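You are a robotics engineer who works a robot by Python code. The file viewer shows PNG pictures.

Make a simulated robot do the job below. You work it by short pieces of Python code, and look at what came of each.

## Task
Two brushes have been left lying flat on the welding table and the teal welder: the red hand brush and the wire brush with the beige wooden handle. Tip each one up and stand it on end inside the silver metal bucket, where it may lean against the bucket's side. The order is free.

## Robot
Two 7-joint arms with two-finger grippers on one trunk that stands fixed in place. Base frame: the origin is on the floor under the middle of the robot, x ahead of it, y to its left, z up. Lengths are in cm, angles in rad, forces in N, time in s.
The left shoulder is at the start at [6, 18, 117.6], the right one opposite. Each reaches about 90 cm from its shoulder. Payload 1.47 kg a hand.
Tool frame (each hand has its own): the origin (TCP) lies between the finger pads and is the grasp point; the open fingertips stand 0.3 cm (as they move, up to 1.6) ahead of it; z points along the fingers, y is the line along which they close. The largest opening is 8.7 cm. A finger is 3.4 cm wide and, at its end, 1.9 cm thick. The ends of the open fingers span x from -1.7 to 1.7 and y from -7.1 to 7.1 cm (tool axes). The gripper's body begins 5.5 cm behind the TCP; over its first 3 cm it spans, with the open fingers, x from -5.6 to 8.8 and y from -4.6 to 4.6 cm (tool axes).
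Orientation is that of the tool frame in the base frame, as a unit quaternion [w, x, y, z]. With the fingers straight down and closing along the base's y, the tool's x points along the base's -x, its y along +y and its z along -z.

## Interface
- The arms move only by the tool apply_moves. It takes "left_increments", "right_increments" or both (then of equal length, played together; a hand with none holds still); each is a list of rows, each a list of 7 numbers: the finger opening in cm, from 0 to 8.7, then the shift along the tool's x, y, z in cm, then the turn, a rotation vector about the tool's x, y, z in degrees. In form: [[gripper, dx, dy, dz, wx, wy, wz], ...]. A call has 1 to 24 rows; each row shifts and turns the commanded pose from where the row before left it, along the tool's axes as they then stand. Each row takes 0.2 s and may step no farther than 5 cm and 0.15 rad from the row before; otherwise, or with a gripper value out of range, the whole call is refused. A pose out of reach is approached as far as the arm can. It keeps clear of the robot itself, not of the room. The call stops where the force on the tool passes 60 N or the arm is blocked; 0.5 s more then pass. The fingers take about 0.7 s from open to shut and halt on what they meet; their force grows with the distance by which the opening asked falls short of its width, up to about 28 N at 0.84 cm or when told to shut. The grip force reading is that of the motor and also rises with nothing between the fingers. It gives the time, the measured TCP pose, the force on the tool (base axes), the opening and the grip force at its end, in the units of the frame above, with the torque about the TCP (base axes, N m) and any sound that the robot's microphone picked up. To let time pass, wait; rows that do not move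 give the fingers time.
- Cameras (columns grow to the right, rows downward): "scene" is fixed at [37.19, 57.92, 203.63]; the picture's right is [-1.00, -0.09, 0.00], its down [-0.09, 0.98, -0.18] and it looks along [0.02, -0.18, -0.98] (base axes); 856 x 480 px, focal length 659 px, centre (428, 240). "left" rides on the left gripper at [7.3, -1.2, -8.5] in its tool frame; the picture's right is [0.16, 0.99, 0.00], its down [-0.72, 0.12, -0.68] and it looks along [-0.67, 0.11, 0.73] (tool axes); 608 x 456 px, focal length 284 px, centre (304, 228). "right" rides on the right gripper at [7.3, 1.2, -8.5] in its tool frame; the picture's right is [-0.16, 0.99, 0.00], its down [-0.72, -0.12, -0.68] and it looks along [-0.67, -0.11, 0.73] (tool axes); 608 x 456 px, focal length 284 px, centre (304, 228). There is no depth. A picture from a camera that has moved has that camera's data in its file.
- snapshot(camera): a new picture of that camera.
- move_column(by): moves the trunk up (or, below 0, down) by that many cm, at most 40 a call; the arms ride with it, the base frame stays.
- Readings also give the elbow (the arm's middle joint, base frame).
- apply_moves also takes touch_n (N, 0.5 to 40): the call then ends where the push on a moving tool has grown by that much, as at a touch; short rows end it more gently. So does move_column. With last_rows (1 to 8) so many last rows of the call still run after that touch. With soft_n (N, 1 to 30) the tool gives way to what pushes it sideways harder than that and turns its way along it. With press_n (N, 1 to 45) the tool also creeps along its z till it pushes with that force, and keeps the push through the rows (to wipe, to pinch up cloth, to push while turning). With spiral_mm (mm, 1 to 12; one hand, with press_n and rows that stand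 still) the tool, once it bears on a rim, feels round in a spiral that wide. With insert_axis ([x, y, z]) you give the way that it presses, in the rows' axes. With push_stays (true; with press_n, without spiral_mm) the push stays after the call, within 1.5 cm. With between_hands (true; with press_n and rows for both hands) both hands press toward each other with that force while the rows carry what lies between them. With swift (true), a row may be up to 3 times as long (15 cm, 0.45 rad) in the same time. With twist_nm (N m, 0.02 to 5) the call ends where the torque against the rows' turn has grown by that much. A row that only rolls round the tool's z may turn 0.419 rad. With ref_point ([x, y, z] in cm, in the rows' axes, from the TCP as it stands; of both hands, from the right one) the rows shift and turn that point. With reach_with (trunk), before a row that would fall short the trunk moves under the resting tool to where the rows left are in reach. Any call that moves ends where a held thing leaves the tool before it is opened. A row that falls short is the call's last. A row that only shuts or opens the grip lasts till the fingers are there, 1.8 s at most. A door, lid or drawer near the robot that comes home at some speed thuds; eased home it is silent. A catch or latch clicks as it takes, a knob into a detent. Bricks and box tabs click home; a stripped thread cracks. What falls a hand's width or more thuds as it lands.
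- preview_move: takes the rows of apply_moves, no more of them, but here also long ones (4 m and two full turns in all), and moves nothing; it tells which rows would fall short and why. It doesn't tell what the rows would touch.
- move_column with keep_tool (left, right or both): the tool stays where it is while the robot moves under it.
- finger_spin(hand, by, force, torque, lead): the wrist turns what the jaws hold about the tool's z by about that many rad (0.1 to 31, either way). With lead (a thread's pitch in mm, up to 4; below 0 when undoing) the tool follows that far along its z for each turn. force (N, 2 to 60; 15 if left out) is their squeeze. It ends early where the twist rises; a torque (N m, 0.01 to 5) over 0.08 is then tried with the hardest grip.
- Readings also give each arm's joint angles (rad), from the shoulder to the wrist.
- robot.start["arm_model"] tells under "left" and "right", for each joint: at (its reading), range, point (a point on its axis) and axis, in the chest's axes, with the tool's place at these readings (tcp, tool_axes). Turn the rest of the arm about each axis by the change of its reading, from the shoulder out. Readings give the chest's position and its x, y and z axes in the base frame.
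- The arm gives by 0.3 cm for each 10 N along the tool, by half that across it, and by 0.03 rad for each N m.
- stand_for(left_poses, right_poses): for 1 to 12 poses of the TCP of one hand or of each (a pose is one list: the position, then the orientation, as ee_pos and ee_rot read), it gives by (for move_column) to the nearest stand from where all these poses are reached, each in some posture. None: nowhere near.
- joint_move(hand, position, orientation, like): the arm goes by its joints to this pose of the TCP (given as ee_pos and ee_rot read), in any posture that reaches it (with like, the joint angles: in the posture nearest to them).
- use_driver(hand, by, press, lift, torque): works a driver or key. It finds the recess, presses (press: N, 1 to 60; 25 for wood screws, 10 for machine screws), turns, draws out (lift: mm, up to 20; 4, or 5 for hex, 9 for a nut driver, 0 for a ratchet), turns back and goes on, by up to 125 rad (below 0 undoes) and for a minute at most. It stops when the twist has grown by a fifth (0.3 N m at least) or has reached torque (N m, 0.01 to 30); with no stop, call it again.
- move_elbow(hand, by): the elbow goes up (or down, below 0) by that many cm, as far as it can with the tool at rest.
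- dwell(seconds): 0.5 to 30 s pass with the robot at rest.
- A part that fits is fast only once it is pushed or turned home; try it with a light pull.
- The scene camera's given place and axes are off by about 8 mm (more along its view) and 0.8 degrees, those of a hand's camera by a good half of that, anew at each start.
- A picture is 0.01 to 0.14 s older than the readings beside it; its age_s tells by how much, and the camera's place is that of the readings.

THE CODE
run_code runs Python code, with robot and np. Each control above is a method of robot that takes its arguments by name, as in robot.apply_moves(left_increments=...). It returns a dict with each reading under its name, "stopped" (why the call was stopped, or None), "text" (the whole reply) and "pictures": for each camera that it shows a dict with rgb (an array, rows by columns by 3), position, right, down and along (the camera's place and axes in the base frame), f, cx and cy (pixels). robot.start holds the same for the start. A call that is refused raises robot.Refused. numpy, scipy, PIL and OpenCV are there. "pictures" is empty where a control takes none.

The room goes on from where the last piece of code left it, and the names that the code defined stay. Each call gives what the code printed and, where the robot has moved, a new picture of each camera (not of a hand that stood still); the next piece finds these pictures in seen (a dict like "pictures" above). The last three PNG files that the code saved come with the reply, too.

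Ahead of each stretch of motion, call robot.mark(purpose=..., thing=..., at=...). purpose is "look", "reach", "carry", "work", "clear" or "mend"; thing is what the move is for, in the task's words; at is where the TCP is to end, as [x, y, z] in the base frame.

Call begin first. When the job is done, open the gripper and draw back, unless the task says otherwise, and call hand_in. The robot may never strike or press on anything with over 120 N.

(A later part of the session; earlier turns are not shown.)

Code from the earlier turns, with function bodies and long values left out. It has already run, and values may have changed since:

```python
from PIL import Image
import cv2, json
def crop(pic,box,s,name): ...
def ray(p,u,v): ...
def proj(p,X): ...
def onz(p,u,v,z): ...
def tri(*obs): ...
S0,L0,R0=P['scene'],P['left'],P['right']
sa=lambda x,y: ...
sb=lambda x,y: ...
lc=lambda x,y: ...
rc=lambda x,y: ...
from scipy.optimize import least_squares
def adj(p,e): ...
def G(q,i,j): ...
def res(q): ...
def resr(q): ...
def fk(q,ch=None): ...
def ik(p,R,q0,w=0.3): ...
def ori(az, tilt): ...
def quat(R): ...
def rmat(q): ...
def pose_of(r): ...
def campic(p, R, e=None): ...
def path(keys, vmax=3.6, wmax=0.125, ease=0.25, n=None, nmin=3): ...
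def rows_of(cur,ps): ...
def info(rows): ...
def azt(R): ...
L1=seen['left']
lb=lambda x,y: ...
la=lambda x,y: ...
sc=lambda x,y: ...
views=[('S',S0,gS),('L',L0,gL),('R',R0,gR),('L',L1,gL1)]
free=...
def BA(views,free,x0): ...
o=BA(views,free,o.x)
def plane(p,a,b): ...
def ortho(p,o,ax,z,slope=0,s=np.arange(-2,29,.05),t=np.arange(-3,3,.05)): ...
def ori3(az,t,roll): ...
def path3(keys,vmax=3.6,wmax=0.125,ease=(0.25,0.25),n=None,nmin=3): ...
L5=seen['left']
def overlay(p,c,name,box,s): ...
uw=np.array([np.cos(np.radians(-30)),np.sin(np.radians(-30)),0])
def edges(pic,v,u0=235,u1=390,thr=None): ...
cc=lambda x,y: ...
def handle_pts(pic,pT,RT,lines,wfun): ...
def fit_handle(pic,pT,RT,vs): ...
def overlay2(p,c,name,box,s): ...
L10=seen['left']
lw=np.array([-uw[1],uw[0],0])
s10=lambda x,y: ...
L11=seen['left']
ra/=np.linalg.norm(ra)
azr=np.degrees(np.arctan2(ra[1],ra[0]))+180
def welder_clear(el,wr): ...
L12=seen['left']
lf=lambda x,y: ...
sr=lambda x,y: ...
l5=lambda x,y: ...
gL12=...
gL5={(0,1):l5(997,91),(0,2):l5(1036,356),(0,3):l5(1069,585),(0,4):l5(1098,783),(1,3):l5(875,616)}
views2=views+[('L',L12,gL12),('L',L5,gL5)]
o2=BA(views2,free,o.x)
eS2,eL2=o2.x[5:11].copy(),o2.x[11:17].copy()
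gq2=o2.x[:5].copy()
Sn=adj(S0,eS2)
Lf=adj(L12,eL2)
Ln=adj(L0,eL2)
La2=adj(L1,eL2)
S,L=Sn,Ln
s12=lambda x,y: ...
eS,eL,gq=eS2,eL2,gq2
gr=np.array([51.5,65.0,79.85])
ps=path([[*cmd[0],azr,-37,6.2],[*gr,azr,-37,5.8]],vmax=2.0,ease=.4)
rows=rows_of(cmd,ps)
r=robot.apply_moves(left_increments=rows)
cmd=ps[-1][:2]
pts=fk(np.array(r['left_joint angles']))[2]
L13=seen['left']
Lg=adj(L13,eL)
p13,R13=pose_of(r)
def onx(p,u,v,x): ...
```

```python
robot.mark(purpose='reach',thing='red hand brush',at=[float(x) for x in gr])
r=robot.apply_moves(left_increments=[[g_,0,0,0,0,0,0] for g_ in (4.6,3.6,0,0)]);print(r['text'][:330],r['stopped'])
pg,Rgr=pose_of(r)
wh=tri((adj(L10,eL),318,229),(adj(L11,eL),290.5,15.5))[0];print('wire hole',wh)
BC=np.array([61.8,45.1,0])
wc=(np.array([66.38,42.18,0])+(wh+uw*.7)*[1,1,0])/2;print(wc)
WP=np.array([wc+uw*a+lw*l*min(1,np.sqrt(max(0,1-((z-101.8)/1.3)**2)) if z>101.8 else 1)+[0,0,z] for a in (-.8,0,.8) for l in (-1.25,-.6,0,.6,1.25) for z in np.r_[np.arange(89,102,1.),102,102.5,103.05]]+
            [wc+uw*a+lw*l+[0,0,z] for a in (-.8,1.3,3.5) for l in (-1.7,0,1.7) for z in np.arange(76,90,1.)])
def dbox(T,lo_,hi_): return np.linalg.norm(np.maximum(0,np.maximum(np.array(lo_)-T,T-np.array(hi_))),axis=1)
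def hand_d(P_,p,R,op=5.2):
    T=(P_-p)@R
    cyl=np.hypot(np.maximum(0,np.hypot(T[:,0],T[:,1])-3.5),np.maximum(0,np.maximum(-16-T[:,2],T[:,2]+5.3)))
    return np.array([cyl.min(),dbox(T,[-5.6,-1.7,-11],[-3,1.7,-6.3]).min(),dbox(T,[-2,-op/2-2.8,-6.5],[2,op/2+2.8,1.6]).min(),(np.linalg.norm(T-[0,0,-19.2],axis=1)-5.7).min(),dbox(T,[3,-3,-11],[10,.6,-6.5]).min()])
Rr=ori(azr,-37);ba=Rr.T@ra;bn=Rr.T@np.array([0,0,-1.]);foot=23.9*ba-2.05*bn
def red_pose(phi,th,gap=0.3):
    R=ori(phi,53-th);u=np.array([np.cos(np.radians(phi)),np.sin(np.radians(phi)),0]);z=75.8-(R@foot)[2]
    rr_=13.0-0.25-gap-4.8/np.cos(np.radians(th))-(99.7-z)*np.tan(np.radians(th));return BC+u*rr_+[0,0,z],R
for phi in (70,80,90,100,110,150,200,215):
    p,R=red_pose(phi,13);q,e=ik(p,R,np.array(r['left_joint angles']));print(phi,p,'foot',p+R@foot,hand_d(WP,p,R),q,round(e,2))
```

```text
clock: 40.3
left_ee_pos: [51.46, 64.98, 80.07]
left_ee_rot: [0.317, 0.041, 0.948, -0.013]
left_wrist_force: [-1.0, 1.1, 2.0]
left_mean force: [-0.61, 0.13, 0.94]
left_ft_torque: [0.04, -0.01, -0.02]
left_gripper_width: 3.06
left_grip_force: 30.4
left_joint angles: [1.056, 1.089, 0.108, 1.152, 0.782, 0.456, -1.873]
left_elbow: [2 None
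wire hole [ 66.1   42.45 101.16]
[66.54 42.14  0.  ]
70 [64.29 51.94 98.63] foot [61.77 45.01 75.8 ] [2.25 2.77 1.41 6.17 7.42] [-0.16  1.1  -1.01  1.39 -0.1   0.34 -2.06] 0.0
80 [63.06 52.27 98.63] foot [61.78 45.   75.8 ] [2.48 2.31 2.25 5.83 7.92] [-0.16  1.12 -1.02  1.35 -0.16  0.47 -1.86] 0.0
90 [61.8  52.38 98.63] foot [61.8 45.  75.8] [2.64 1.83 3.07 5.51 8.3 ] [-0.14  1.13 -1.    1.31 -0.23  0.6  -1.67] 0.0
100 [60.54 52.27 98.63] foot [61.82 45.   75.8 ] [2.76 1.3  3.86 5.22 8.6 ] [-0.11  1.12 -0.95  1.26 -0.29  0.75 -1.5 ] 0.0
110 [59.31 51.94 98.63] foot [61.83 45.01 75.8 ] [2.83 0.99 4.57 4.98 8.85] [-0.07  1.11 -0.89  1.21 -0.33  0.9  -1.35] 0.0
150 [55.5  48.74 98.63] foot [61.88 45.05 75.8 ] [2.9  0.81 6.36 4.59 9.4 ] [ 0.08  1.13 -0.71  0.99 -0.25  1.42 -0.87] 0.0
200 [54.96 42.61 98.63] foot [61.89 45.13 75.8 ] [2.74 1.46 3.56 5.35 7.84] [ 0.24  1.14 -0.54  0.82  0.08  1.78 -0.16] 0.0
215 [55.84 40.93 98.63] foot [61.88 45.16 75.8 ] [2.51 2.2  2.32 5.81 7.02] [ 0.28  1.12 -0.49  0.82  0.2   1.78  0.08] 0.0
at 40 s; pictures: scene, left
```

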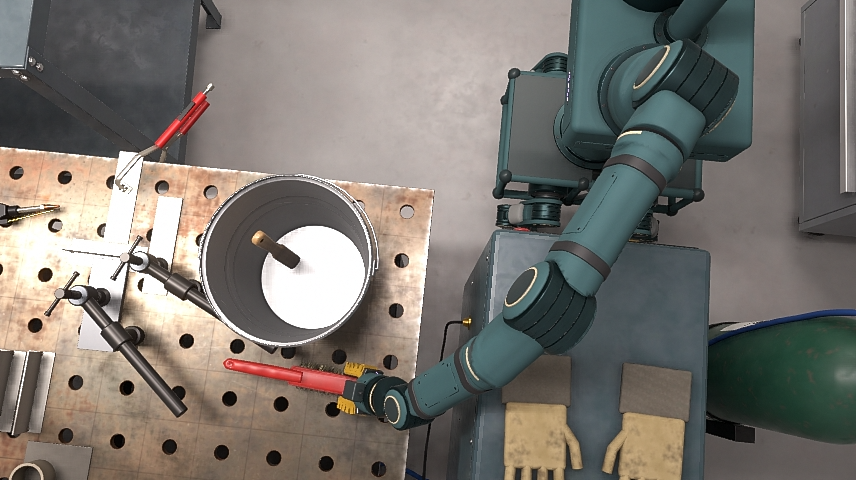

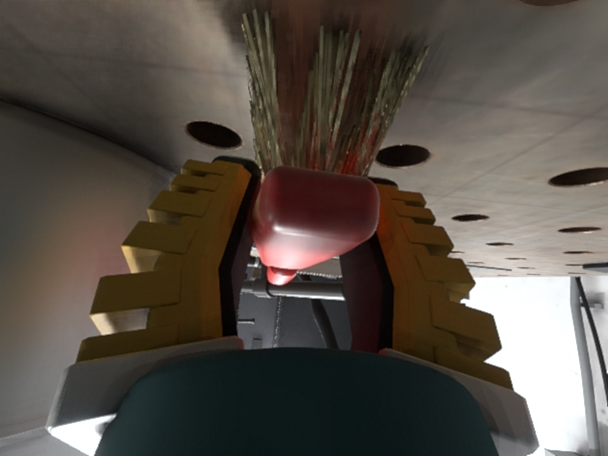

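```python
L14=seen['left']
by=np.array([0,1.,0])
RB=np.array([s0*ba+n0*bn+y0*by for s0 in np.arange(-4.5,11.6,1.) for n0,w_ in ((-1.1,1.8),(2,2.1),(4.9,2.4)) for y0 in (-w_,0,w_)]+
            [s0*ba+(-1-(s0-9)/15*1.05+dn)*bn+y0*by for s0 in np.arange(11,24.1,1.) for dn in (-.8,.8) for y0 in (-1,1)])
def bucket_d(X):
    rr_=np.hypot(X[:,0]-BC[0],X[:,1]-BC[1]);A=np.array([10.15,75.3]);B=np.array([13.3,99.9]);Pp=np.stack([rr_,X[:,2]],1)
    t=np.clip((Pp-A)@(B-A)/((B-A)@(B-A)),0,1);return np.linalg.norm(Pp-A-t[:,None]*(B-A),axis=1).min()-0.2
from scipy.spatial.distance import cdist
pf,Rf=red_pose(81,13);pfu=pf+[0,0,2.6];print(pf)
ps1=path([[*cmd[0],azr,-37,0],[51.45,65.05,83,azr,-37,0],[51,65.4,90,azr,-36,0]],vmax=2.0,ease=.35)
keys=[[51,65.4,90,azr,-36,0],[50,66,104,170,-26,0],[50.5,65.5,116.5,142,-5,0],[55,61.5,121,108,19,0],[60.8,55.5,114,87,34,0],[62.7,52.8,106.5,81.5,39.3,0],[*pfu,81,40,0]]
ps2=path(keys,vmax=3.8,wmax=.135,ease=.18)
q=np.array(r['left_joint angles'])
for p,R,_ in ps1[-1:]+ps2:
    q,e=ik(p,R,q);X=p+RB@R.T;pts=fk(q)[2]
    print(p,'tip',p+R@foot,'bucket %.1f wire %.1f hand %.1f'%(bucket_d(X),cdist(X,WP).min(),hand_d(WP,p,R,3.1).min()),q,round(e,1),pts[3],welder_clear(pts[3],pts[5]))
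info(rows_of(cmd,ps1));info(rows_of(ps1[-1][:2],ps2))
print(robot.preview_move(left_increments=rows_of(cmd,(ps1[-1:]+ps2[1::2]+ps2[-1:])))['text'])
```

```text
[62.94 52.29 98.63]
[51.  65.4 90. ] tip [74.85 63.38 91.63] bucket 5.1 wire 18.6 hand 21.6 [ 0.99  0.86  0.03  1.31  0.75  0.52 -1.75] 0.0 [ 22.54  48.65 128.68] 9.04
[50.84 65.5  91.58] tip [74.7  63.45 92.91] bucket 5.1 wire 18.7 hand 21.9 [ 0.97  0.82  0.    1.32  0.73  0.54 -1.72] 0.0 [ 22.58  48.15 129.92] 10.26
[50.63 65.64 93.72] tip [74.5  63.44 94.57] bucket 4.9 wire 18.9 hand 22.2 [ 0.94  0.78 -0.03  1.33  0.69  0.57 -1.66] 0.0 [ 22.6   47.45 131.48] 12.01
[50.38 65.78 96.41] tip [74.24 63.27 96.57] bucket 4.6 wire 19.1 hand 22.5 [ 0.9   0.73 -0.08  1.33  0.63  0.62 -1.59] 0.0 [ 22.59  46.56 133.24] 14.47
[50.14 65.92 99.68] tip [73.92 62.83 98.81] bucket 4.1 wire 19.0 hand 22.8 [ 0.86  0.68 -0.12  1.31  0.54  0.7  -1.5 ] 0.0 [ 22.55  45.53 135.03] 17.77
[ 50.    66.   103.41] tip [ 73.55  62.02 101.12] bucket 3.6 wire 18.3 hand 23.0 [ 0.82  0.64 -0.15  1.26  0.42  0.8  -1.4 ] 0.0 [ 22.54  44.46 136.61] 21.92
[ 50.03  65.97 107.15] tip [ 73.    60.43 103.06] bucket 3.0 wire 16.9 hand 23.5 [ 0.78  0.62 -0.17  1.18  0.3   0.94 -1.32] 0.0 [ 22.74  43.66 137.52] 26.28
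[ 50.11  65.89 110.4 ] tip [ 71.99  58.1  104.41] bucket 3.1 wire 14.6 hand 24.4 [ 0.75  0.62 -0.16  1.07  0.18  1.1  -1.31] 0.0 [ 23.2   43.25 137.64] 29.81
[ 50.21  65.78 112.95] tip [ 70.65  55.88 105.23] bucket 4.4 wire 12.3 hand 25.4 [ 0.73  0.63 -0.14  0.96  0.08  1.23 -1.34] 0.0 [ 23.83  43.04 137.36] 31.93
[ 50.35  65.65 115.02] tip [ 69.03  53.9  105.64] bucket 4.9 wire 10.2 hand 26.4 [ 0.71  0.65 -0.13  0.87 -0.01  1.34 -1.39] 0.0 [ 24.61  42.82 136.92] 32.94
[ 50.51  65.49 116.58] tip [ 67.21  52.26 105.55] bucket 5.7 wire 8.6 hand 27.2 [ 0.69  0.67 -0.11  0.79 -0.1   1.43 -1.45] 0.0 [ 25.45  42.5  136.5 ] 33.15
[ 50.88  65.15 117.83] tip [ 65.4   50.85 105.18] bucket 6.9 wire 7.2 hand 27.8 [ 0.66  0.68 -0.1   0.74 -0.19  1.48 -1.52] 0.0 [ 26.28  41.97 136.3 ] 33.0
[ 51.54  64.59 118.97] tip [ 63.77  49.6  104.79] bucket 8.2 wire 6.5 hand 28.0 [ 0.62  0.69 -0.1   0.71 -0.28  1.51 -1.58] 0.0 [ 27.05  41.23 136.39] 33.09
[ 52.4   63.84 119.91] tip [ 62.32  48.56 104.31] bucket 8.7 wire 6.3 hand 27.7 [ 0.58  0.69 -0.09  0.72 -0.37  1.51 -1.64] 0.0 [ 27.64  40.33 136.81] 33.51
[ 53.43  62.94 120.6 ] tip [ 61.07  47.77 103.66] bucket 9.0 wire 6.1 hand 27.0 [ 0.53  0.67 -0.08  0.75 -0.46  1.49 -1.69] 0.0 [ 28.    39.33 137.53] 34.23
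[ 54.54  61.93 120.97] tip [ 60.02  47.28 102.78] bucket 8.8 wire 6.3 hand 25.8 [ 0.49  0.65 -0.07  0.82 -0.55  1.44 -1.72] 0.0 [ 28.1   38.32 138.44] 35.14
[ 55.79  60.75 120.69] tip [ 59.29  46.99 101.36] bucket 8.1 wire 6.7 hand 24.2 [ 0.44  0.63 -0.07  0.91 -0.64  1.36 -1.74] 0.0 [ 28.05  37.36 139.39] 36.07
[ 57.42  59.14 119.18] tip [59.2  46.56 98.84] bucket 6.6 wire 6.5 hand 21.4 [ 0.4   0.62 -0.06  1.02 -0.74  1.26 -1.72] 0.0 [ 28.2   36.45 140.02] 36.44
[ 59.25  57.26 116.79] tip [59.62 46.12 95.54] bucket 4.2 wire 5.9 hand 17.9 [ 0.36  0.62 -0.06  1.13 -0.85  1.15 -1.67] 0.0 [ 28.7   35.59 140.21] 36.01
[ 60.83  55.46 113.92] tip [60.31 45.79 91.98] bucket 1.9 wire 5.2 hand 14.2 [ 0.33  0.64 -0.07  1.22 -0.96  1.05 -1.6 ] 0.0 [ 29.51  34.88 139.94] 34.91
[ 61.94  53.97 110.68] tip [60.99 45.52 88.25] bucket 1.7 wire 4.5 hand 10.2 [ 0.3   0.68 -0.08  1.29 -1.07  0.98 -1.5 ] 0.0 [ 30.57  34.33 139.19] 33.3
[ 62.58  53.01 107.62] tip [61.47 45.3  84.93] bucket 1.7 wire 4.0 hand 6.9 [ 0.29  0.72 -0.09  1.33 -1.16  0.92 -1.41] 0.0 [ 31.64  34.08 138.11] 31.63
[ 62.81  52.58 104.95] tip [61.67 45.14 82.17] bucket 1.4 wire 3.7 hand 4.4 [ 0.3   0.76 -0.09  1.35 -1.21  0.9  -1.34] 0.0 [ 32.52  34.12 136.94] 30.13
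[ 62.91  52.35 102.81] tip [61.76 45.04 80.  ] bucket 1.1 wire 3.6 hand 3.0 [ 0.31  0.8  -0.09  1.35 -1.25  0.88 -1.29] 0.0 [ 33.18  34.26 135.87] 28.92
[ 62.94  52.29 101.23] tip [61.78 45.   78.4 ] bucket 0.9 wire 3.6 hand 2.6 [ 0.32  0.82 -0.08  1.35 -1.28  0.87 -1.26] 0.0 [ 33.63  34.46 135.  ] 28.01
7 rows, max step 1.86 0.005
24 rows, max step 3.74 0.133
every row is in reach
at 40 s; pictures: scene
```

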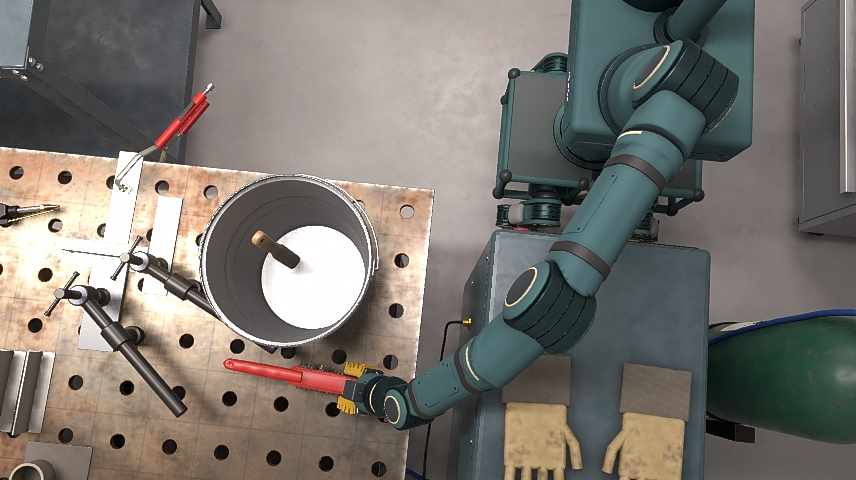

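```python
robot.mark(purpose='carry',thing='red hand brush',at=[51,65.4,90])
r=robot.apply_moves(left_increments=rows_of(cmd,ps1));print(r['text'][:330],r['stopped'])
cmd=ps1[-1][:2]
```

```text
clock: 42.4
left_ee_pos: [50.92, 65.75, 90.08]
left_ee_rot: [0.308, 0.041, 0.95, -0.012]
left_wrist_force: [0.0, 0.2, -1.9]
left_ft_torque: [-0.02, 0.12, 0.0]
left_gripper_width: 3.02
left_grip_force: 30.0
left_joint angles: [0.988, 0.862, 0.019, 1.299, 0.756, 0.52, -1.758]
left_elbow: [22.79, 48.67, 128.56]
right_ee_pos: [46.48 None
at 42 s; pictures: scene, left
```

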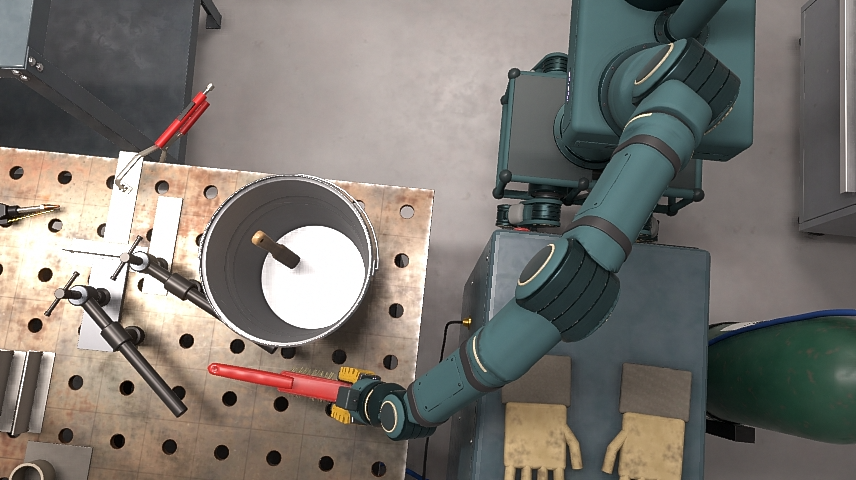

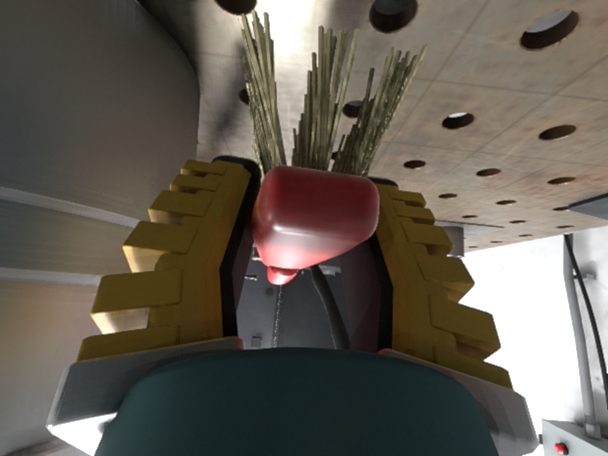

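```python
keysA=keys[:5]+[[62.5,53,107.5,82,39,0]]
ps2=path(keysA,vmax=3.8,wmax=.135,ease=.2)
print([ (round(bucket_d(p+RB@R.T),1),round(cdist(p+RB@R.T,WP).min(),1)) for p,R,_ in ps2])
rows=rows_of(cmd,ps2);info(rows)
robot.mark(purpose='carry',thing='red hand brush',at=[float(x) for x in pf])
r=robot.apply_moves(left_increments=rows);print(r['text'][:330],r['stopped'])
cmd=ps2[-1][:2]
```

```text
[(np.float64(5.0), np.float64(18.7)), (np.float64(4.9), np.float64(18.9)), (np.float64(4.6), np.float64(19.1)), (np.float64(4.1), np.float64(19.0)), (np.float64(3.6), np.float64(18.3)), (np.float64(2.9), np.float64(16.8)), (np.float64(3.2), np.float64(14.4)), (np.float64(4.5), np.float64(12.0)), (np.float64(5.0), np.float64(10.0)), (np.float64(5.9), np.float64(8.4)), (np.float64(7.1), np.float64(7.1)), (np.float64(8.3), np.float64(6.5)), (np.float64(8.8), np.float64(6.2)), (np.float64(9.0), np.float64(6.1)), (np.float64(8.6), np.float64(6.4)), (np.float64(7.9), np.float64(6.7)), (np.float64(6.1), np.float64(6.4)), (np.float64(3.5), np.float64(5.7)), (np.float64(1.7), np.float64(5.1)), (np.float64(1.6), np.float64(4.6)), (np.float64(1.6), np.float64(4.3)), (np.float64(1.6), np.float64(4.0))]
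22 rows, max step 3.8 0.135
clock: 47.2
left_ee_pos: [62.58, 53.07, 107.62]
left_ee_rot: [-0.22, 0.711, 0.618, 0.253]
left_wrist_force: [-0.1, 0.0, -2.7]
left_ft_torque: [0.04, -0.02, -0.03]
left_gripper_width: 3.02
left_grip_force: 29.8
left_joint angles: [-0.014, 0.799, -0.62, 1.339, -0.745, 0.724, -1.583]
left_elbow: [34.42, 27.82, 138.55]
right_ee_pos: None
at 47 s; pictures: scene, left
```

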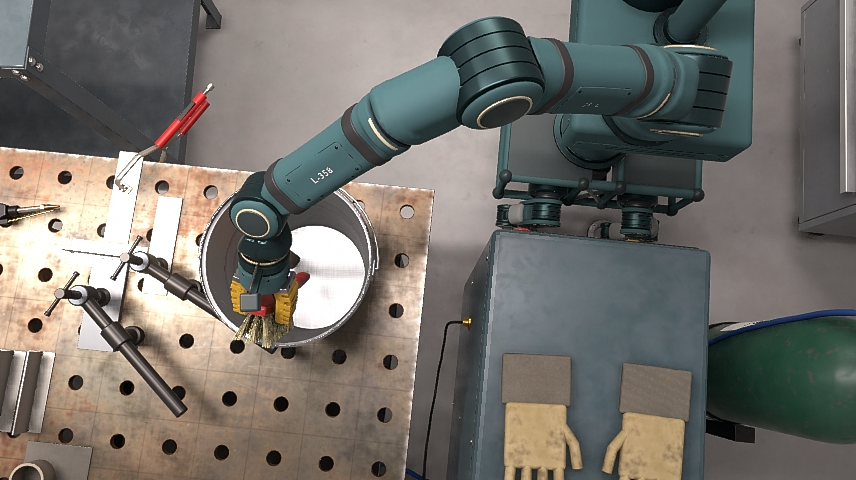

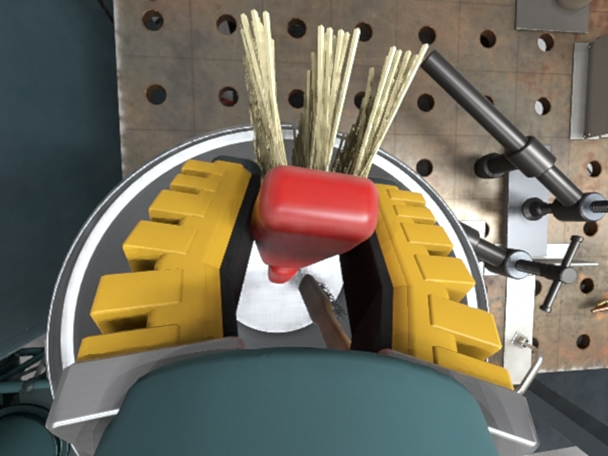

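```python
L15=seen['left'];S15=seen['scene'];Lh=adj(L15,eL);p15,R15=pose_of(r)
im=np.array(crop(L15,(30,90,530,440),2.4,'a.png'))
def dots(im,p,X,box,s,col):
    for u,v in proj(p,X): cv2.circle(im,(int((u+.5-box[0])*s),int((v+.5-box[1])*s)),2,col,-1)
th=np.linspace(0,2*np.pi,120)
dots(im,Lh,np.stack([BC[0]+13.1*np.cos(th),BC[1]+13.1*np.sin(th),99.7+0*th],1),(30,90),2.4,(255,0,0))
dots(im,Lh,np.stack([BC[0]+10.15*np.cos(th),BC[1]+10.15*np.sin(th),75.8+0*th],1),(30,90),2.4,(0,255,0))
dots(im,Lh,np.array([wc+[0,0,z] for z in np.arange(76,103,1.)]),(30,90),2.4,(0,0,255))
dots(im,Lh,np.array([p15+R15@foot]),(30,90),2.4,(0,255,255))
Image.fromarray(im).save('a.png')
im=np.array(crop(S15,(200,220,360,370),6,'b.png'));Sx=adj(S15,eS)
dots(im,Sx,p15+RB@R15.T,(200,220),6,(0,255,255));Image.fromarray(im).save('b.png')
```

```text
at 47 s; pictures: a.png, b.png
```

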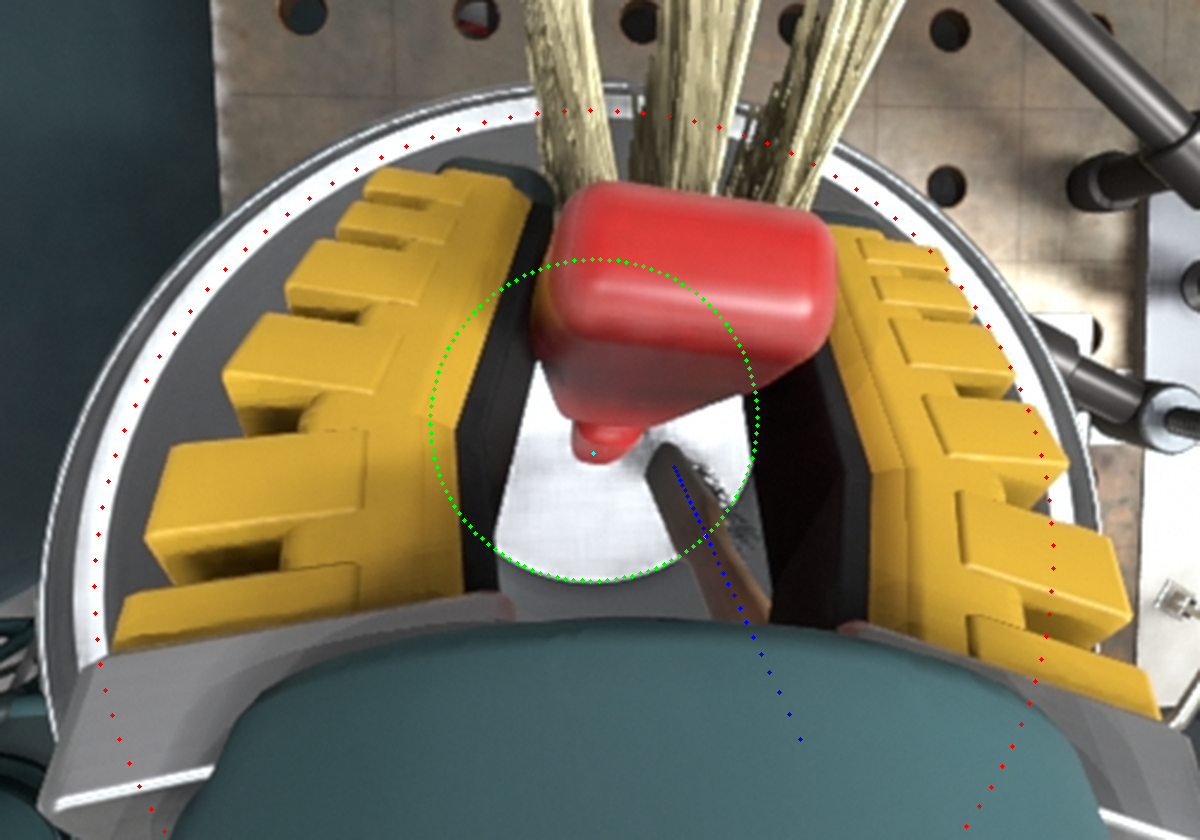

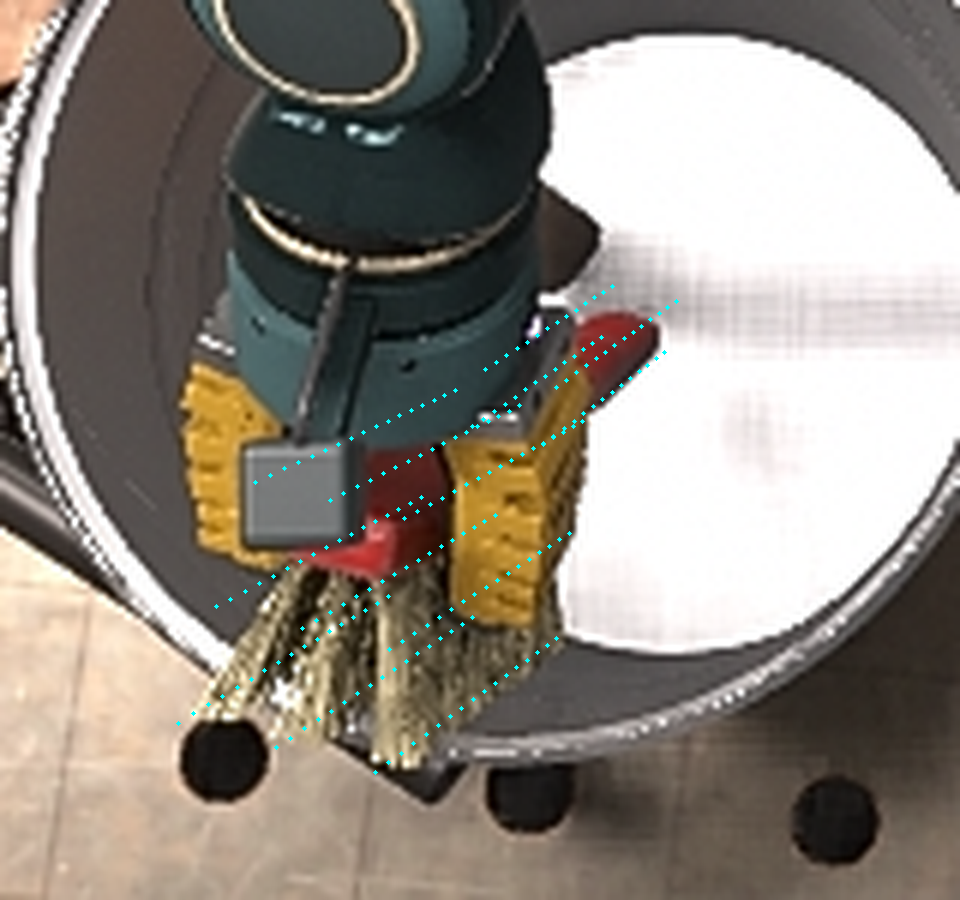

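```python
pfu=pf+[0,0,1.8]
ps=path([[*cmd[0],82,39,0],[62.85,52.4,104,81,40,0],[*pfu,81,40,0]],vmax=1.6,ease=.35)
r=robot.apply_moves(left_increments=rows_of(cmd,ps));print(r['text'][:200],r['stopped'])
cmd=ps[-1][:2]
if r['stopped'] is None and abs(r['left_wrist_force'][2]+2)<3:
    ps=[(cmd[0]+np.array([0,0,-d]),cmd[1],0) for d in (.5,.9,1.2,1.45,1.7,1.95,2.2,2.45,2.7,2.95)]
    r=robot.apply_moves(left_increments=rows_of(cmd,ps),touch_n=2.5);print(r['text'][:330],r['stopped'])
```

```text
clock: 49.0
left_ee_pos: [62.98, 52.47, 100.29]
left_ee_rot: [-0.223, 0.714, 0.611, 0.259]
left_wrist_force: [0.3, -0.2, -1.5]
left_ft_torque: [0.05, 0.02, -0.02]
left_gripper_width: 3.02
left_grip_fo None
clock: 51.0
left_ee_pos: [62.91, 52.33, 98.75]
left_ee_rot: [-0.223, 0.714, 0.611, 0.259]
left_wrist_force: [0.4, 0.3, -2.0]
left_ft_torque: [0.04, 0.0, 0.01]
left_gripper_width: 3.02
left_grip_force: 30.0
left_joint angles: [0.009, 0.965, -0.653, 1.347, -0.791, 0.588, -1.436]
left_elbow: [37.53, 26.82, 133.65]
right_ee_pos: [46 stopped in row 8 (left hand): the force on the tool changed by as much as was asked; the commanded pose now lies on the row's line, as far along as the tool got
at 51 s; pictures: scene, left
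```

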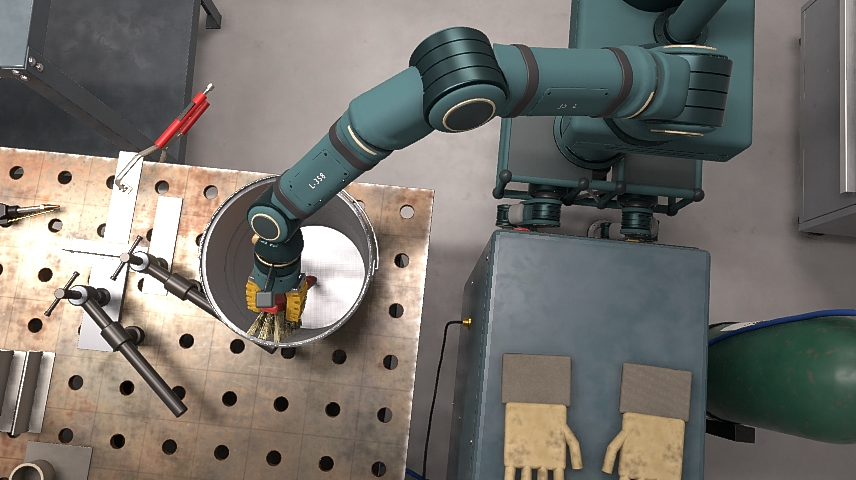

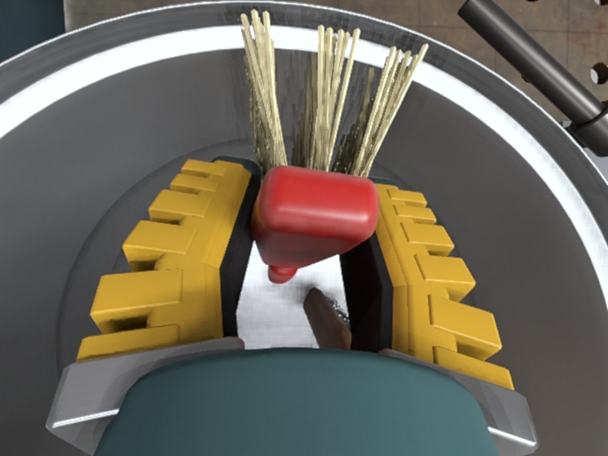

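```python
p16,R16=pose_of(r);Rf=ori(81,40)
dn=Rf.T@np.array([0,0,-0.2])
robot.mark(purpose='clear',thing='red hand brush',at=[float(x) for x in p16])
rows=[[0,*map(float,dn),0,0,0]]+[[g_,0,0,0,0,0,0] for g_ in (2.8,3.4,4.0,4.6,4.8,4.8,4.8)]
r=robot.apply_moves(left_increments=rows);print(r['text'][:380],r['stopped'])
```

```text
clock: 53.8
left_ee_pos: [62.98, 52.25, 98.34]
left_ee_rot: [-0.223, 0.714, 0.611, 0.259]
left_wrist_force: [0.2, 0.0, -0.2]
left_mean force: [0.06, 0.02, -0.05]
left_ft_torque: [-0.01, 0.01, 0.0]
left_gripper_width: 5.24
left_grip_force: 4.0
left_joint angles: [0.012, 0.97, -0.651, 1.344, -0.791, 0.586, -1.435]
left_elbow: [37.6, 26.68, 133.38]
right_ee_pos: [46.47, 1.45, 128. None
at 54 s; pictures: scene, left
```

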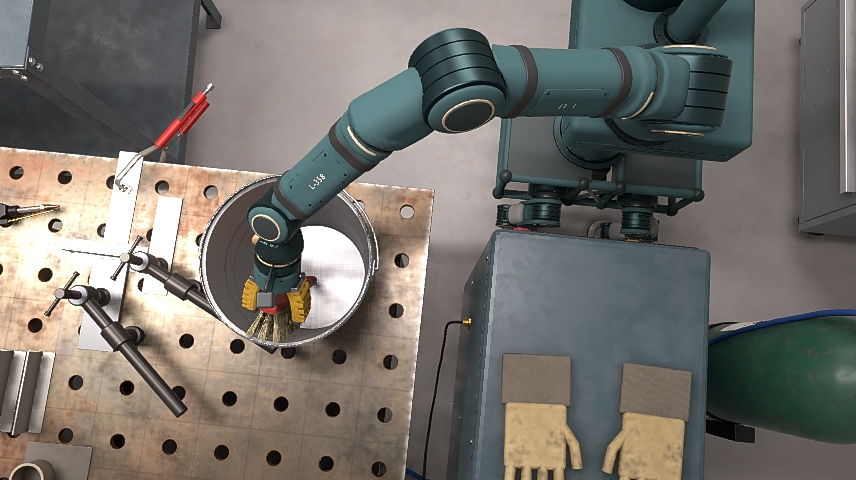

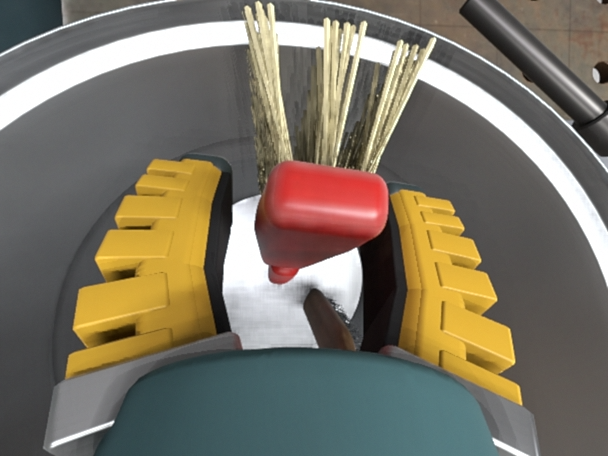

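```python
p17,R17=pose_of(r);cmd=(p17.copy(),R17.copy())
end=np.array([45,46,119.])
ps=path([[*p17,81,40,4.8],[*(p17+[0,0,3.5]),81,40,5.4],[*(p17+[-.2,0,9.5]),81,40,6.0],[56,50,115.5,84,37,7.6],[*end,90,32,8.7]],vmax=2.8,ease=.35)
RP=p17+RB@R17.T
for p,R,g_ in ps: print(p,round(g_,1),hand_d(WP,p,R,g_+.4).min().round(1),hand_d(RP,p,R,g_+.4)[[0,1,4]].round(1))
rows=rows_of(cmd,ps);info(rows)
robot.mark(purpose='clear',thing='red hand brush',at=[float(x) for x in end])
r=robot.apply_moves(left_increments=rows);print(r['text'][:330],r['stopped'],[l for l in r['text'].split('\n') if 'sound' in l or 'heard' in l])
```

```text
[62.98 52.25 99.5 ] 5.0 2.3 [2.6 6.  3.9]
[ 62.98  52.25 101.01] 5.3 2.6 [3.8 6.4 5.3]
[ 62.97  52.25 102.87] 5.5 3.0 [5.2 6.9 7. ]
[ 62.92  52.25 105.07] 5.7 4.3 [6.9 8.  9.2]
[ 62.79  52.25 107.62] 6.0 6.5 [ 8.8  9.8 11.7]
[ 61.91  52.   110.25] 6.4 8.9 [11.2 12.1 14.4]
[ 60.17  51.42 112.37] 6.8 9.9 [13.4 14.4 16.6]
[ 58.09  50.72 114.14] 7.2 10.9 [15.6 16.4 18.7]
[ 55.82  49.94 115.6 ] 7.6 12.1 [17.6 18.6 20.6]
[ 53.42  49.09 116.81] 8.0 13.6 [19.6 20.7 22.6]
[ 51.18  48.29 117.73] 8.2 15.1 [21.4 22.6 24.4]
[ 49.19  47.56 118.35] 8.4 16.4 [22.9 24.3 25.9]
[ 47.49  46.93 118.72] 8.5 17.6 [24.1 25.6 27.2]
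[ 46.08  46.41 118.92] 8.6 18.5 [25.1 26.7 28.1]
[ 45.  46. 119.] 8.7 19.2 [25.8 27.5 28.9]
15 rows, max step 2.82 0.028
clock: 57.3
left_ee_pos: [45.01, 46.25, 119.11]
left_ee_rot: [-0.194, 0.68, 0.679, 0.197]
left_wrist_force: [-0.3, 0.6, -0.3]
left_ft_torque: [0.02, 0.0, -0.01]
left_gripper_width: 8.49
left_grip_force: 0.0
left_joint angles: [-0.363, 0.182, -0.707, 1.922, -0.937, 0.976, -1.381]
left_elbow: [15.63, 28.97, 150.97]
right_ee_pos: [ None []
at 57 s; pictures: scene, left
```

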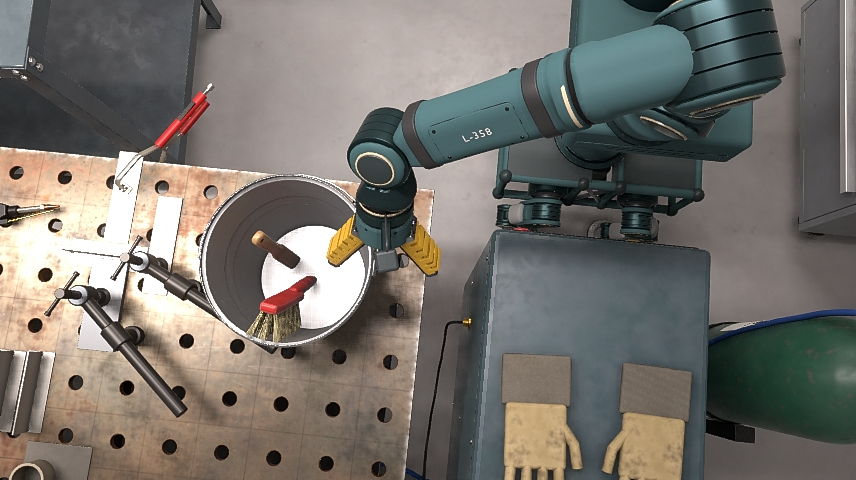

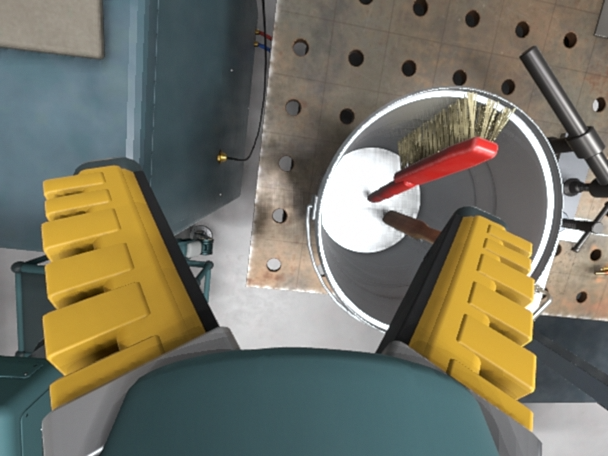

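```python
A_s,A_l=seen['scene'],seen['left']
rd=robot.dwell(seconds=5)
B_s=robot.snapshot(camera='scene')['pictures']['scene'];B_l=robot.snapshot(camera='left')['pictures']['left']
def redmask(p,box):
    a=p['rgb'][box[1]:box[3],box[0]:box[2]].astype(float);m=(a[...,0]>1.9*a[...,1])&(a[...,0]>1.8*a[...,2])&(a[...,0]>60);y,x=np.nonzero(m);return m.sum(),x.mean().round(2),y.mean().round(2),x.min(),y.max()
print(redmask(A_l,(350,120,520,210)),redmask(B_l,(350,120,520,210)));print(redmask(A_s,(240,265,330,330)),redmask(B_s,(240,265,330,330)))
Sx=adj(B_s,eS);Lx=adj(B_l,eL)
t_=tri((Sx,269,307),(Lx,486,149))[0];f_=tri((Sx,314,280),(Lx,371,198))[0];print('red',t_,f_,np.degrees(np.arctan2(np.hypot(*(t_-f_)[:2]),(t_-f_)[2])))
a=np.hstack([np.array(crop(p_,(190,160,400,370),3,'a.png')) for p_ in (S0,B_s)]);Image.fromarray(a).save('a.png')
crop(B_l,(300,70,580,330),3.5,'b.png')
```

```text
(np.int64(2353), np.float64(91.06), np.float64(45.57), np.int64(23), np.int64(80)) (np.int64(2373), np.float64(91.55), np.float64(45.49), np.int64(23), np.int64(80))
(np.int64(745), np.float64(44.69), np.float64(32.0), np.int64(19), np.int64(49)) (np.int64(747), np.float64(44.72), np.float64(31.97), np.int64(19), np.int64(49))
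red [ 62.85  52.86 103.19] [61.22 45.79 77.86] 15.999901997628488
at 62 s; pictures: scene, a.png, b.png
```

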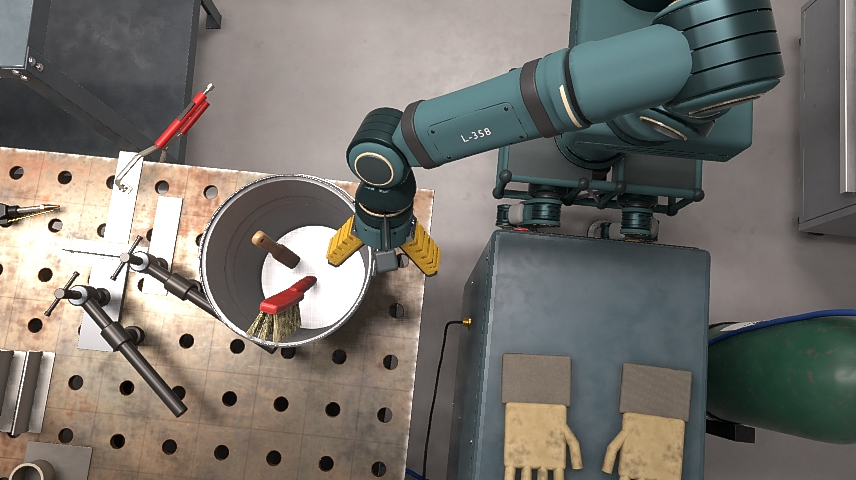

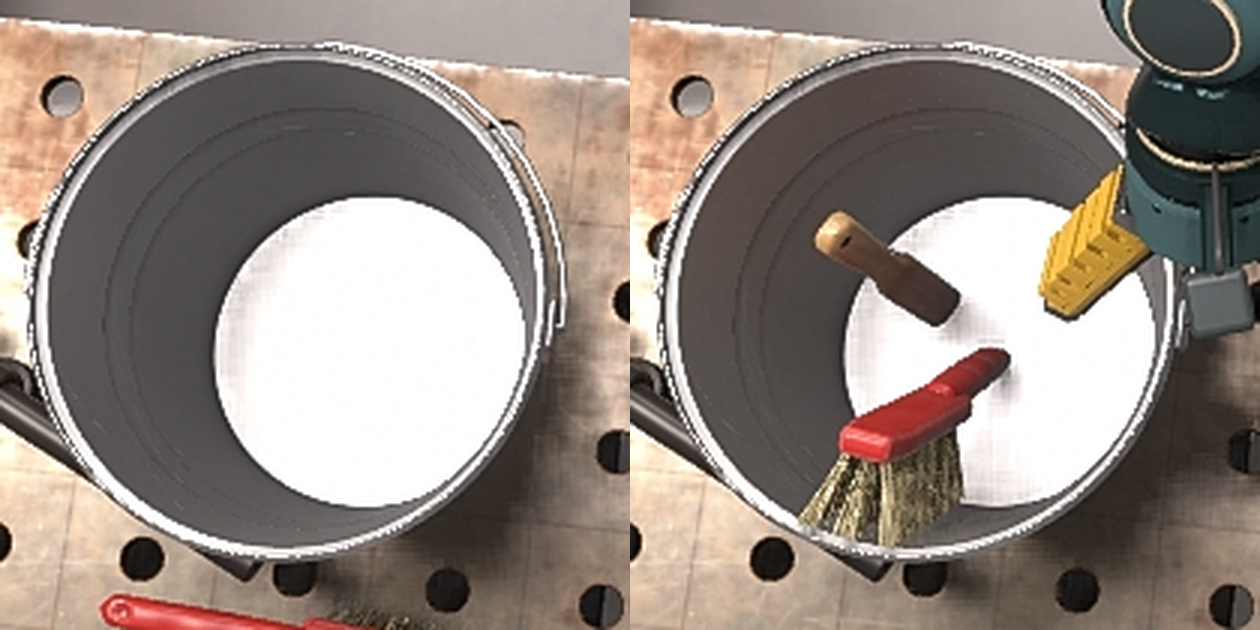

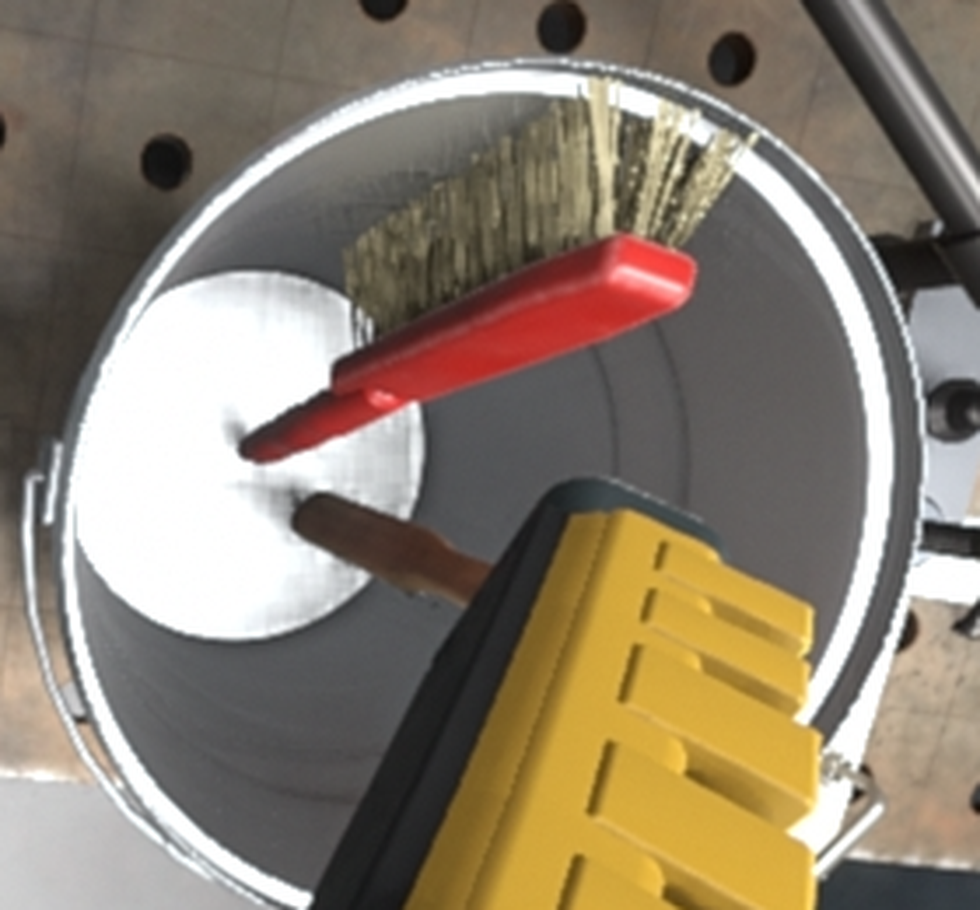

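Request:
hand_in()

```text
Handed in.
```

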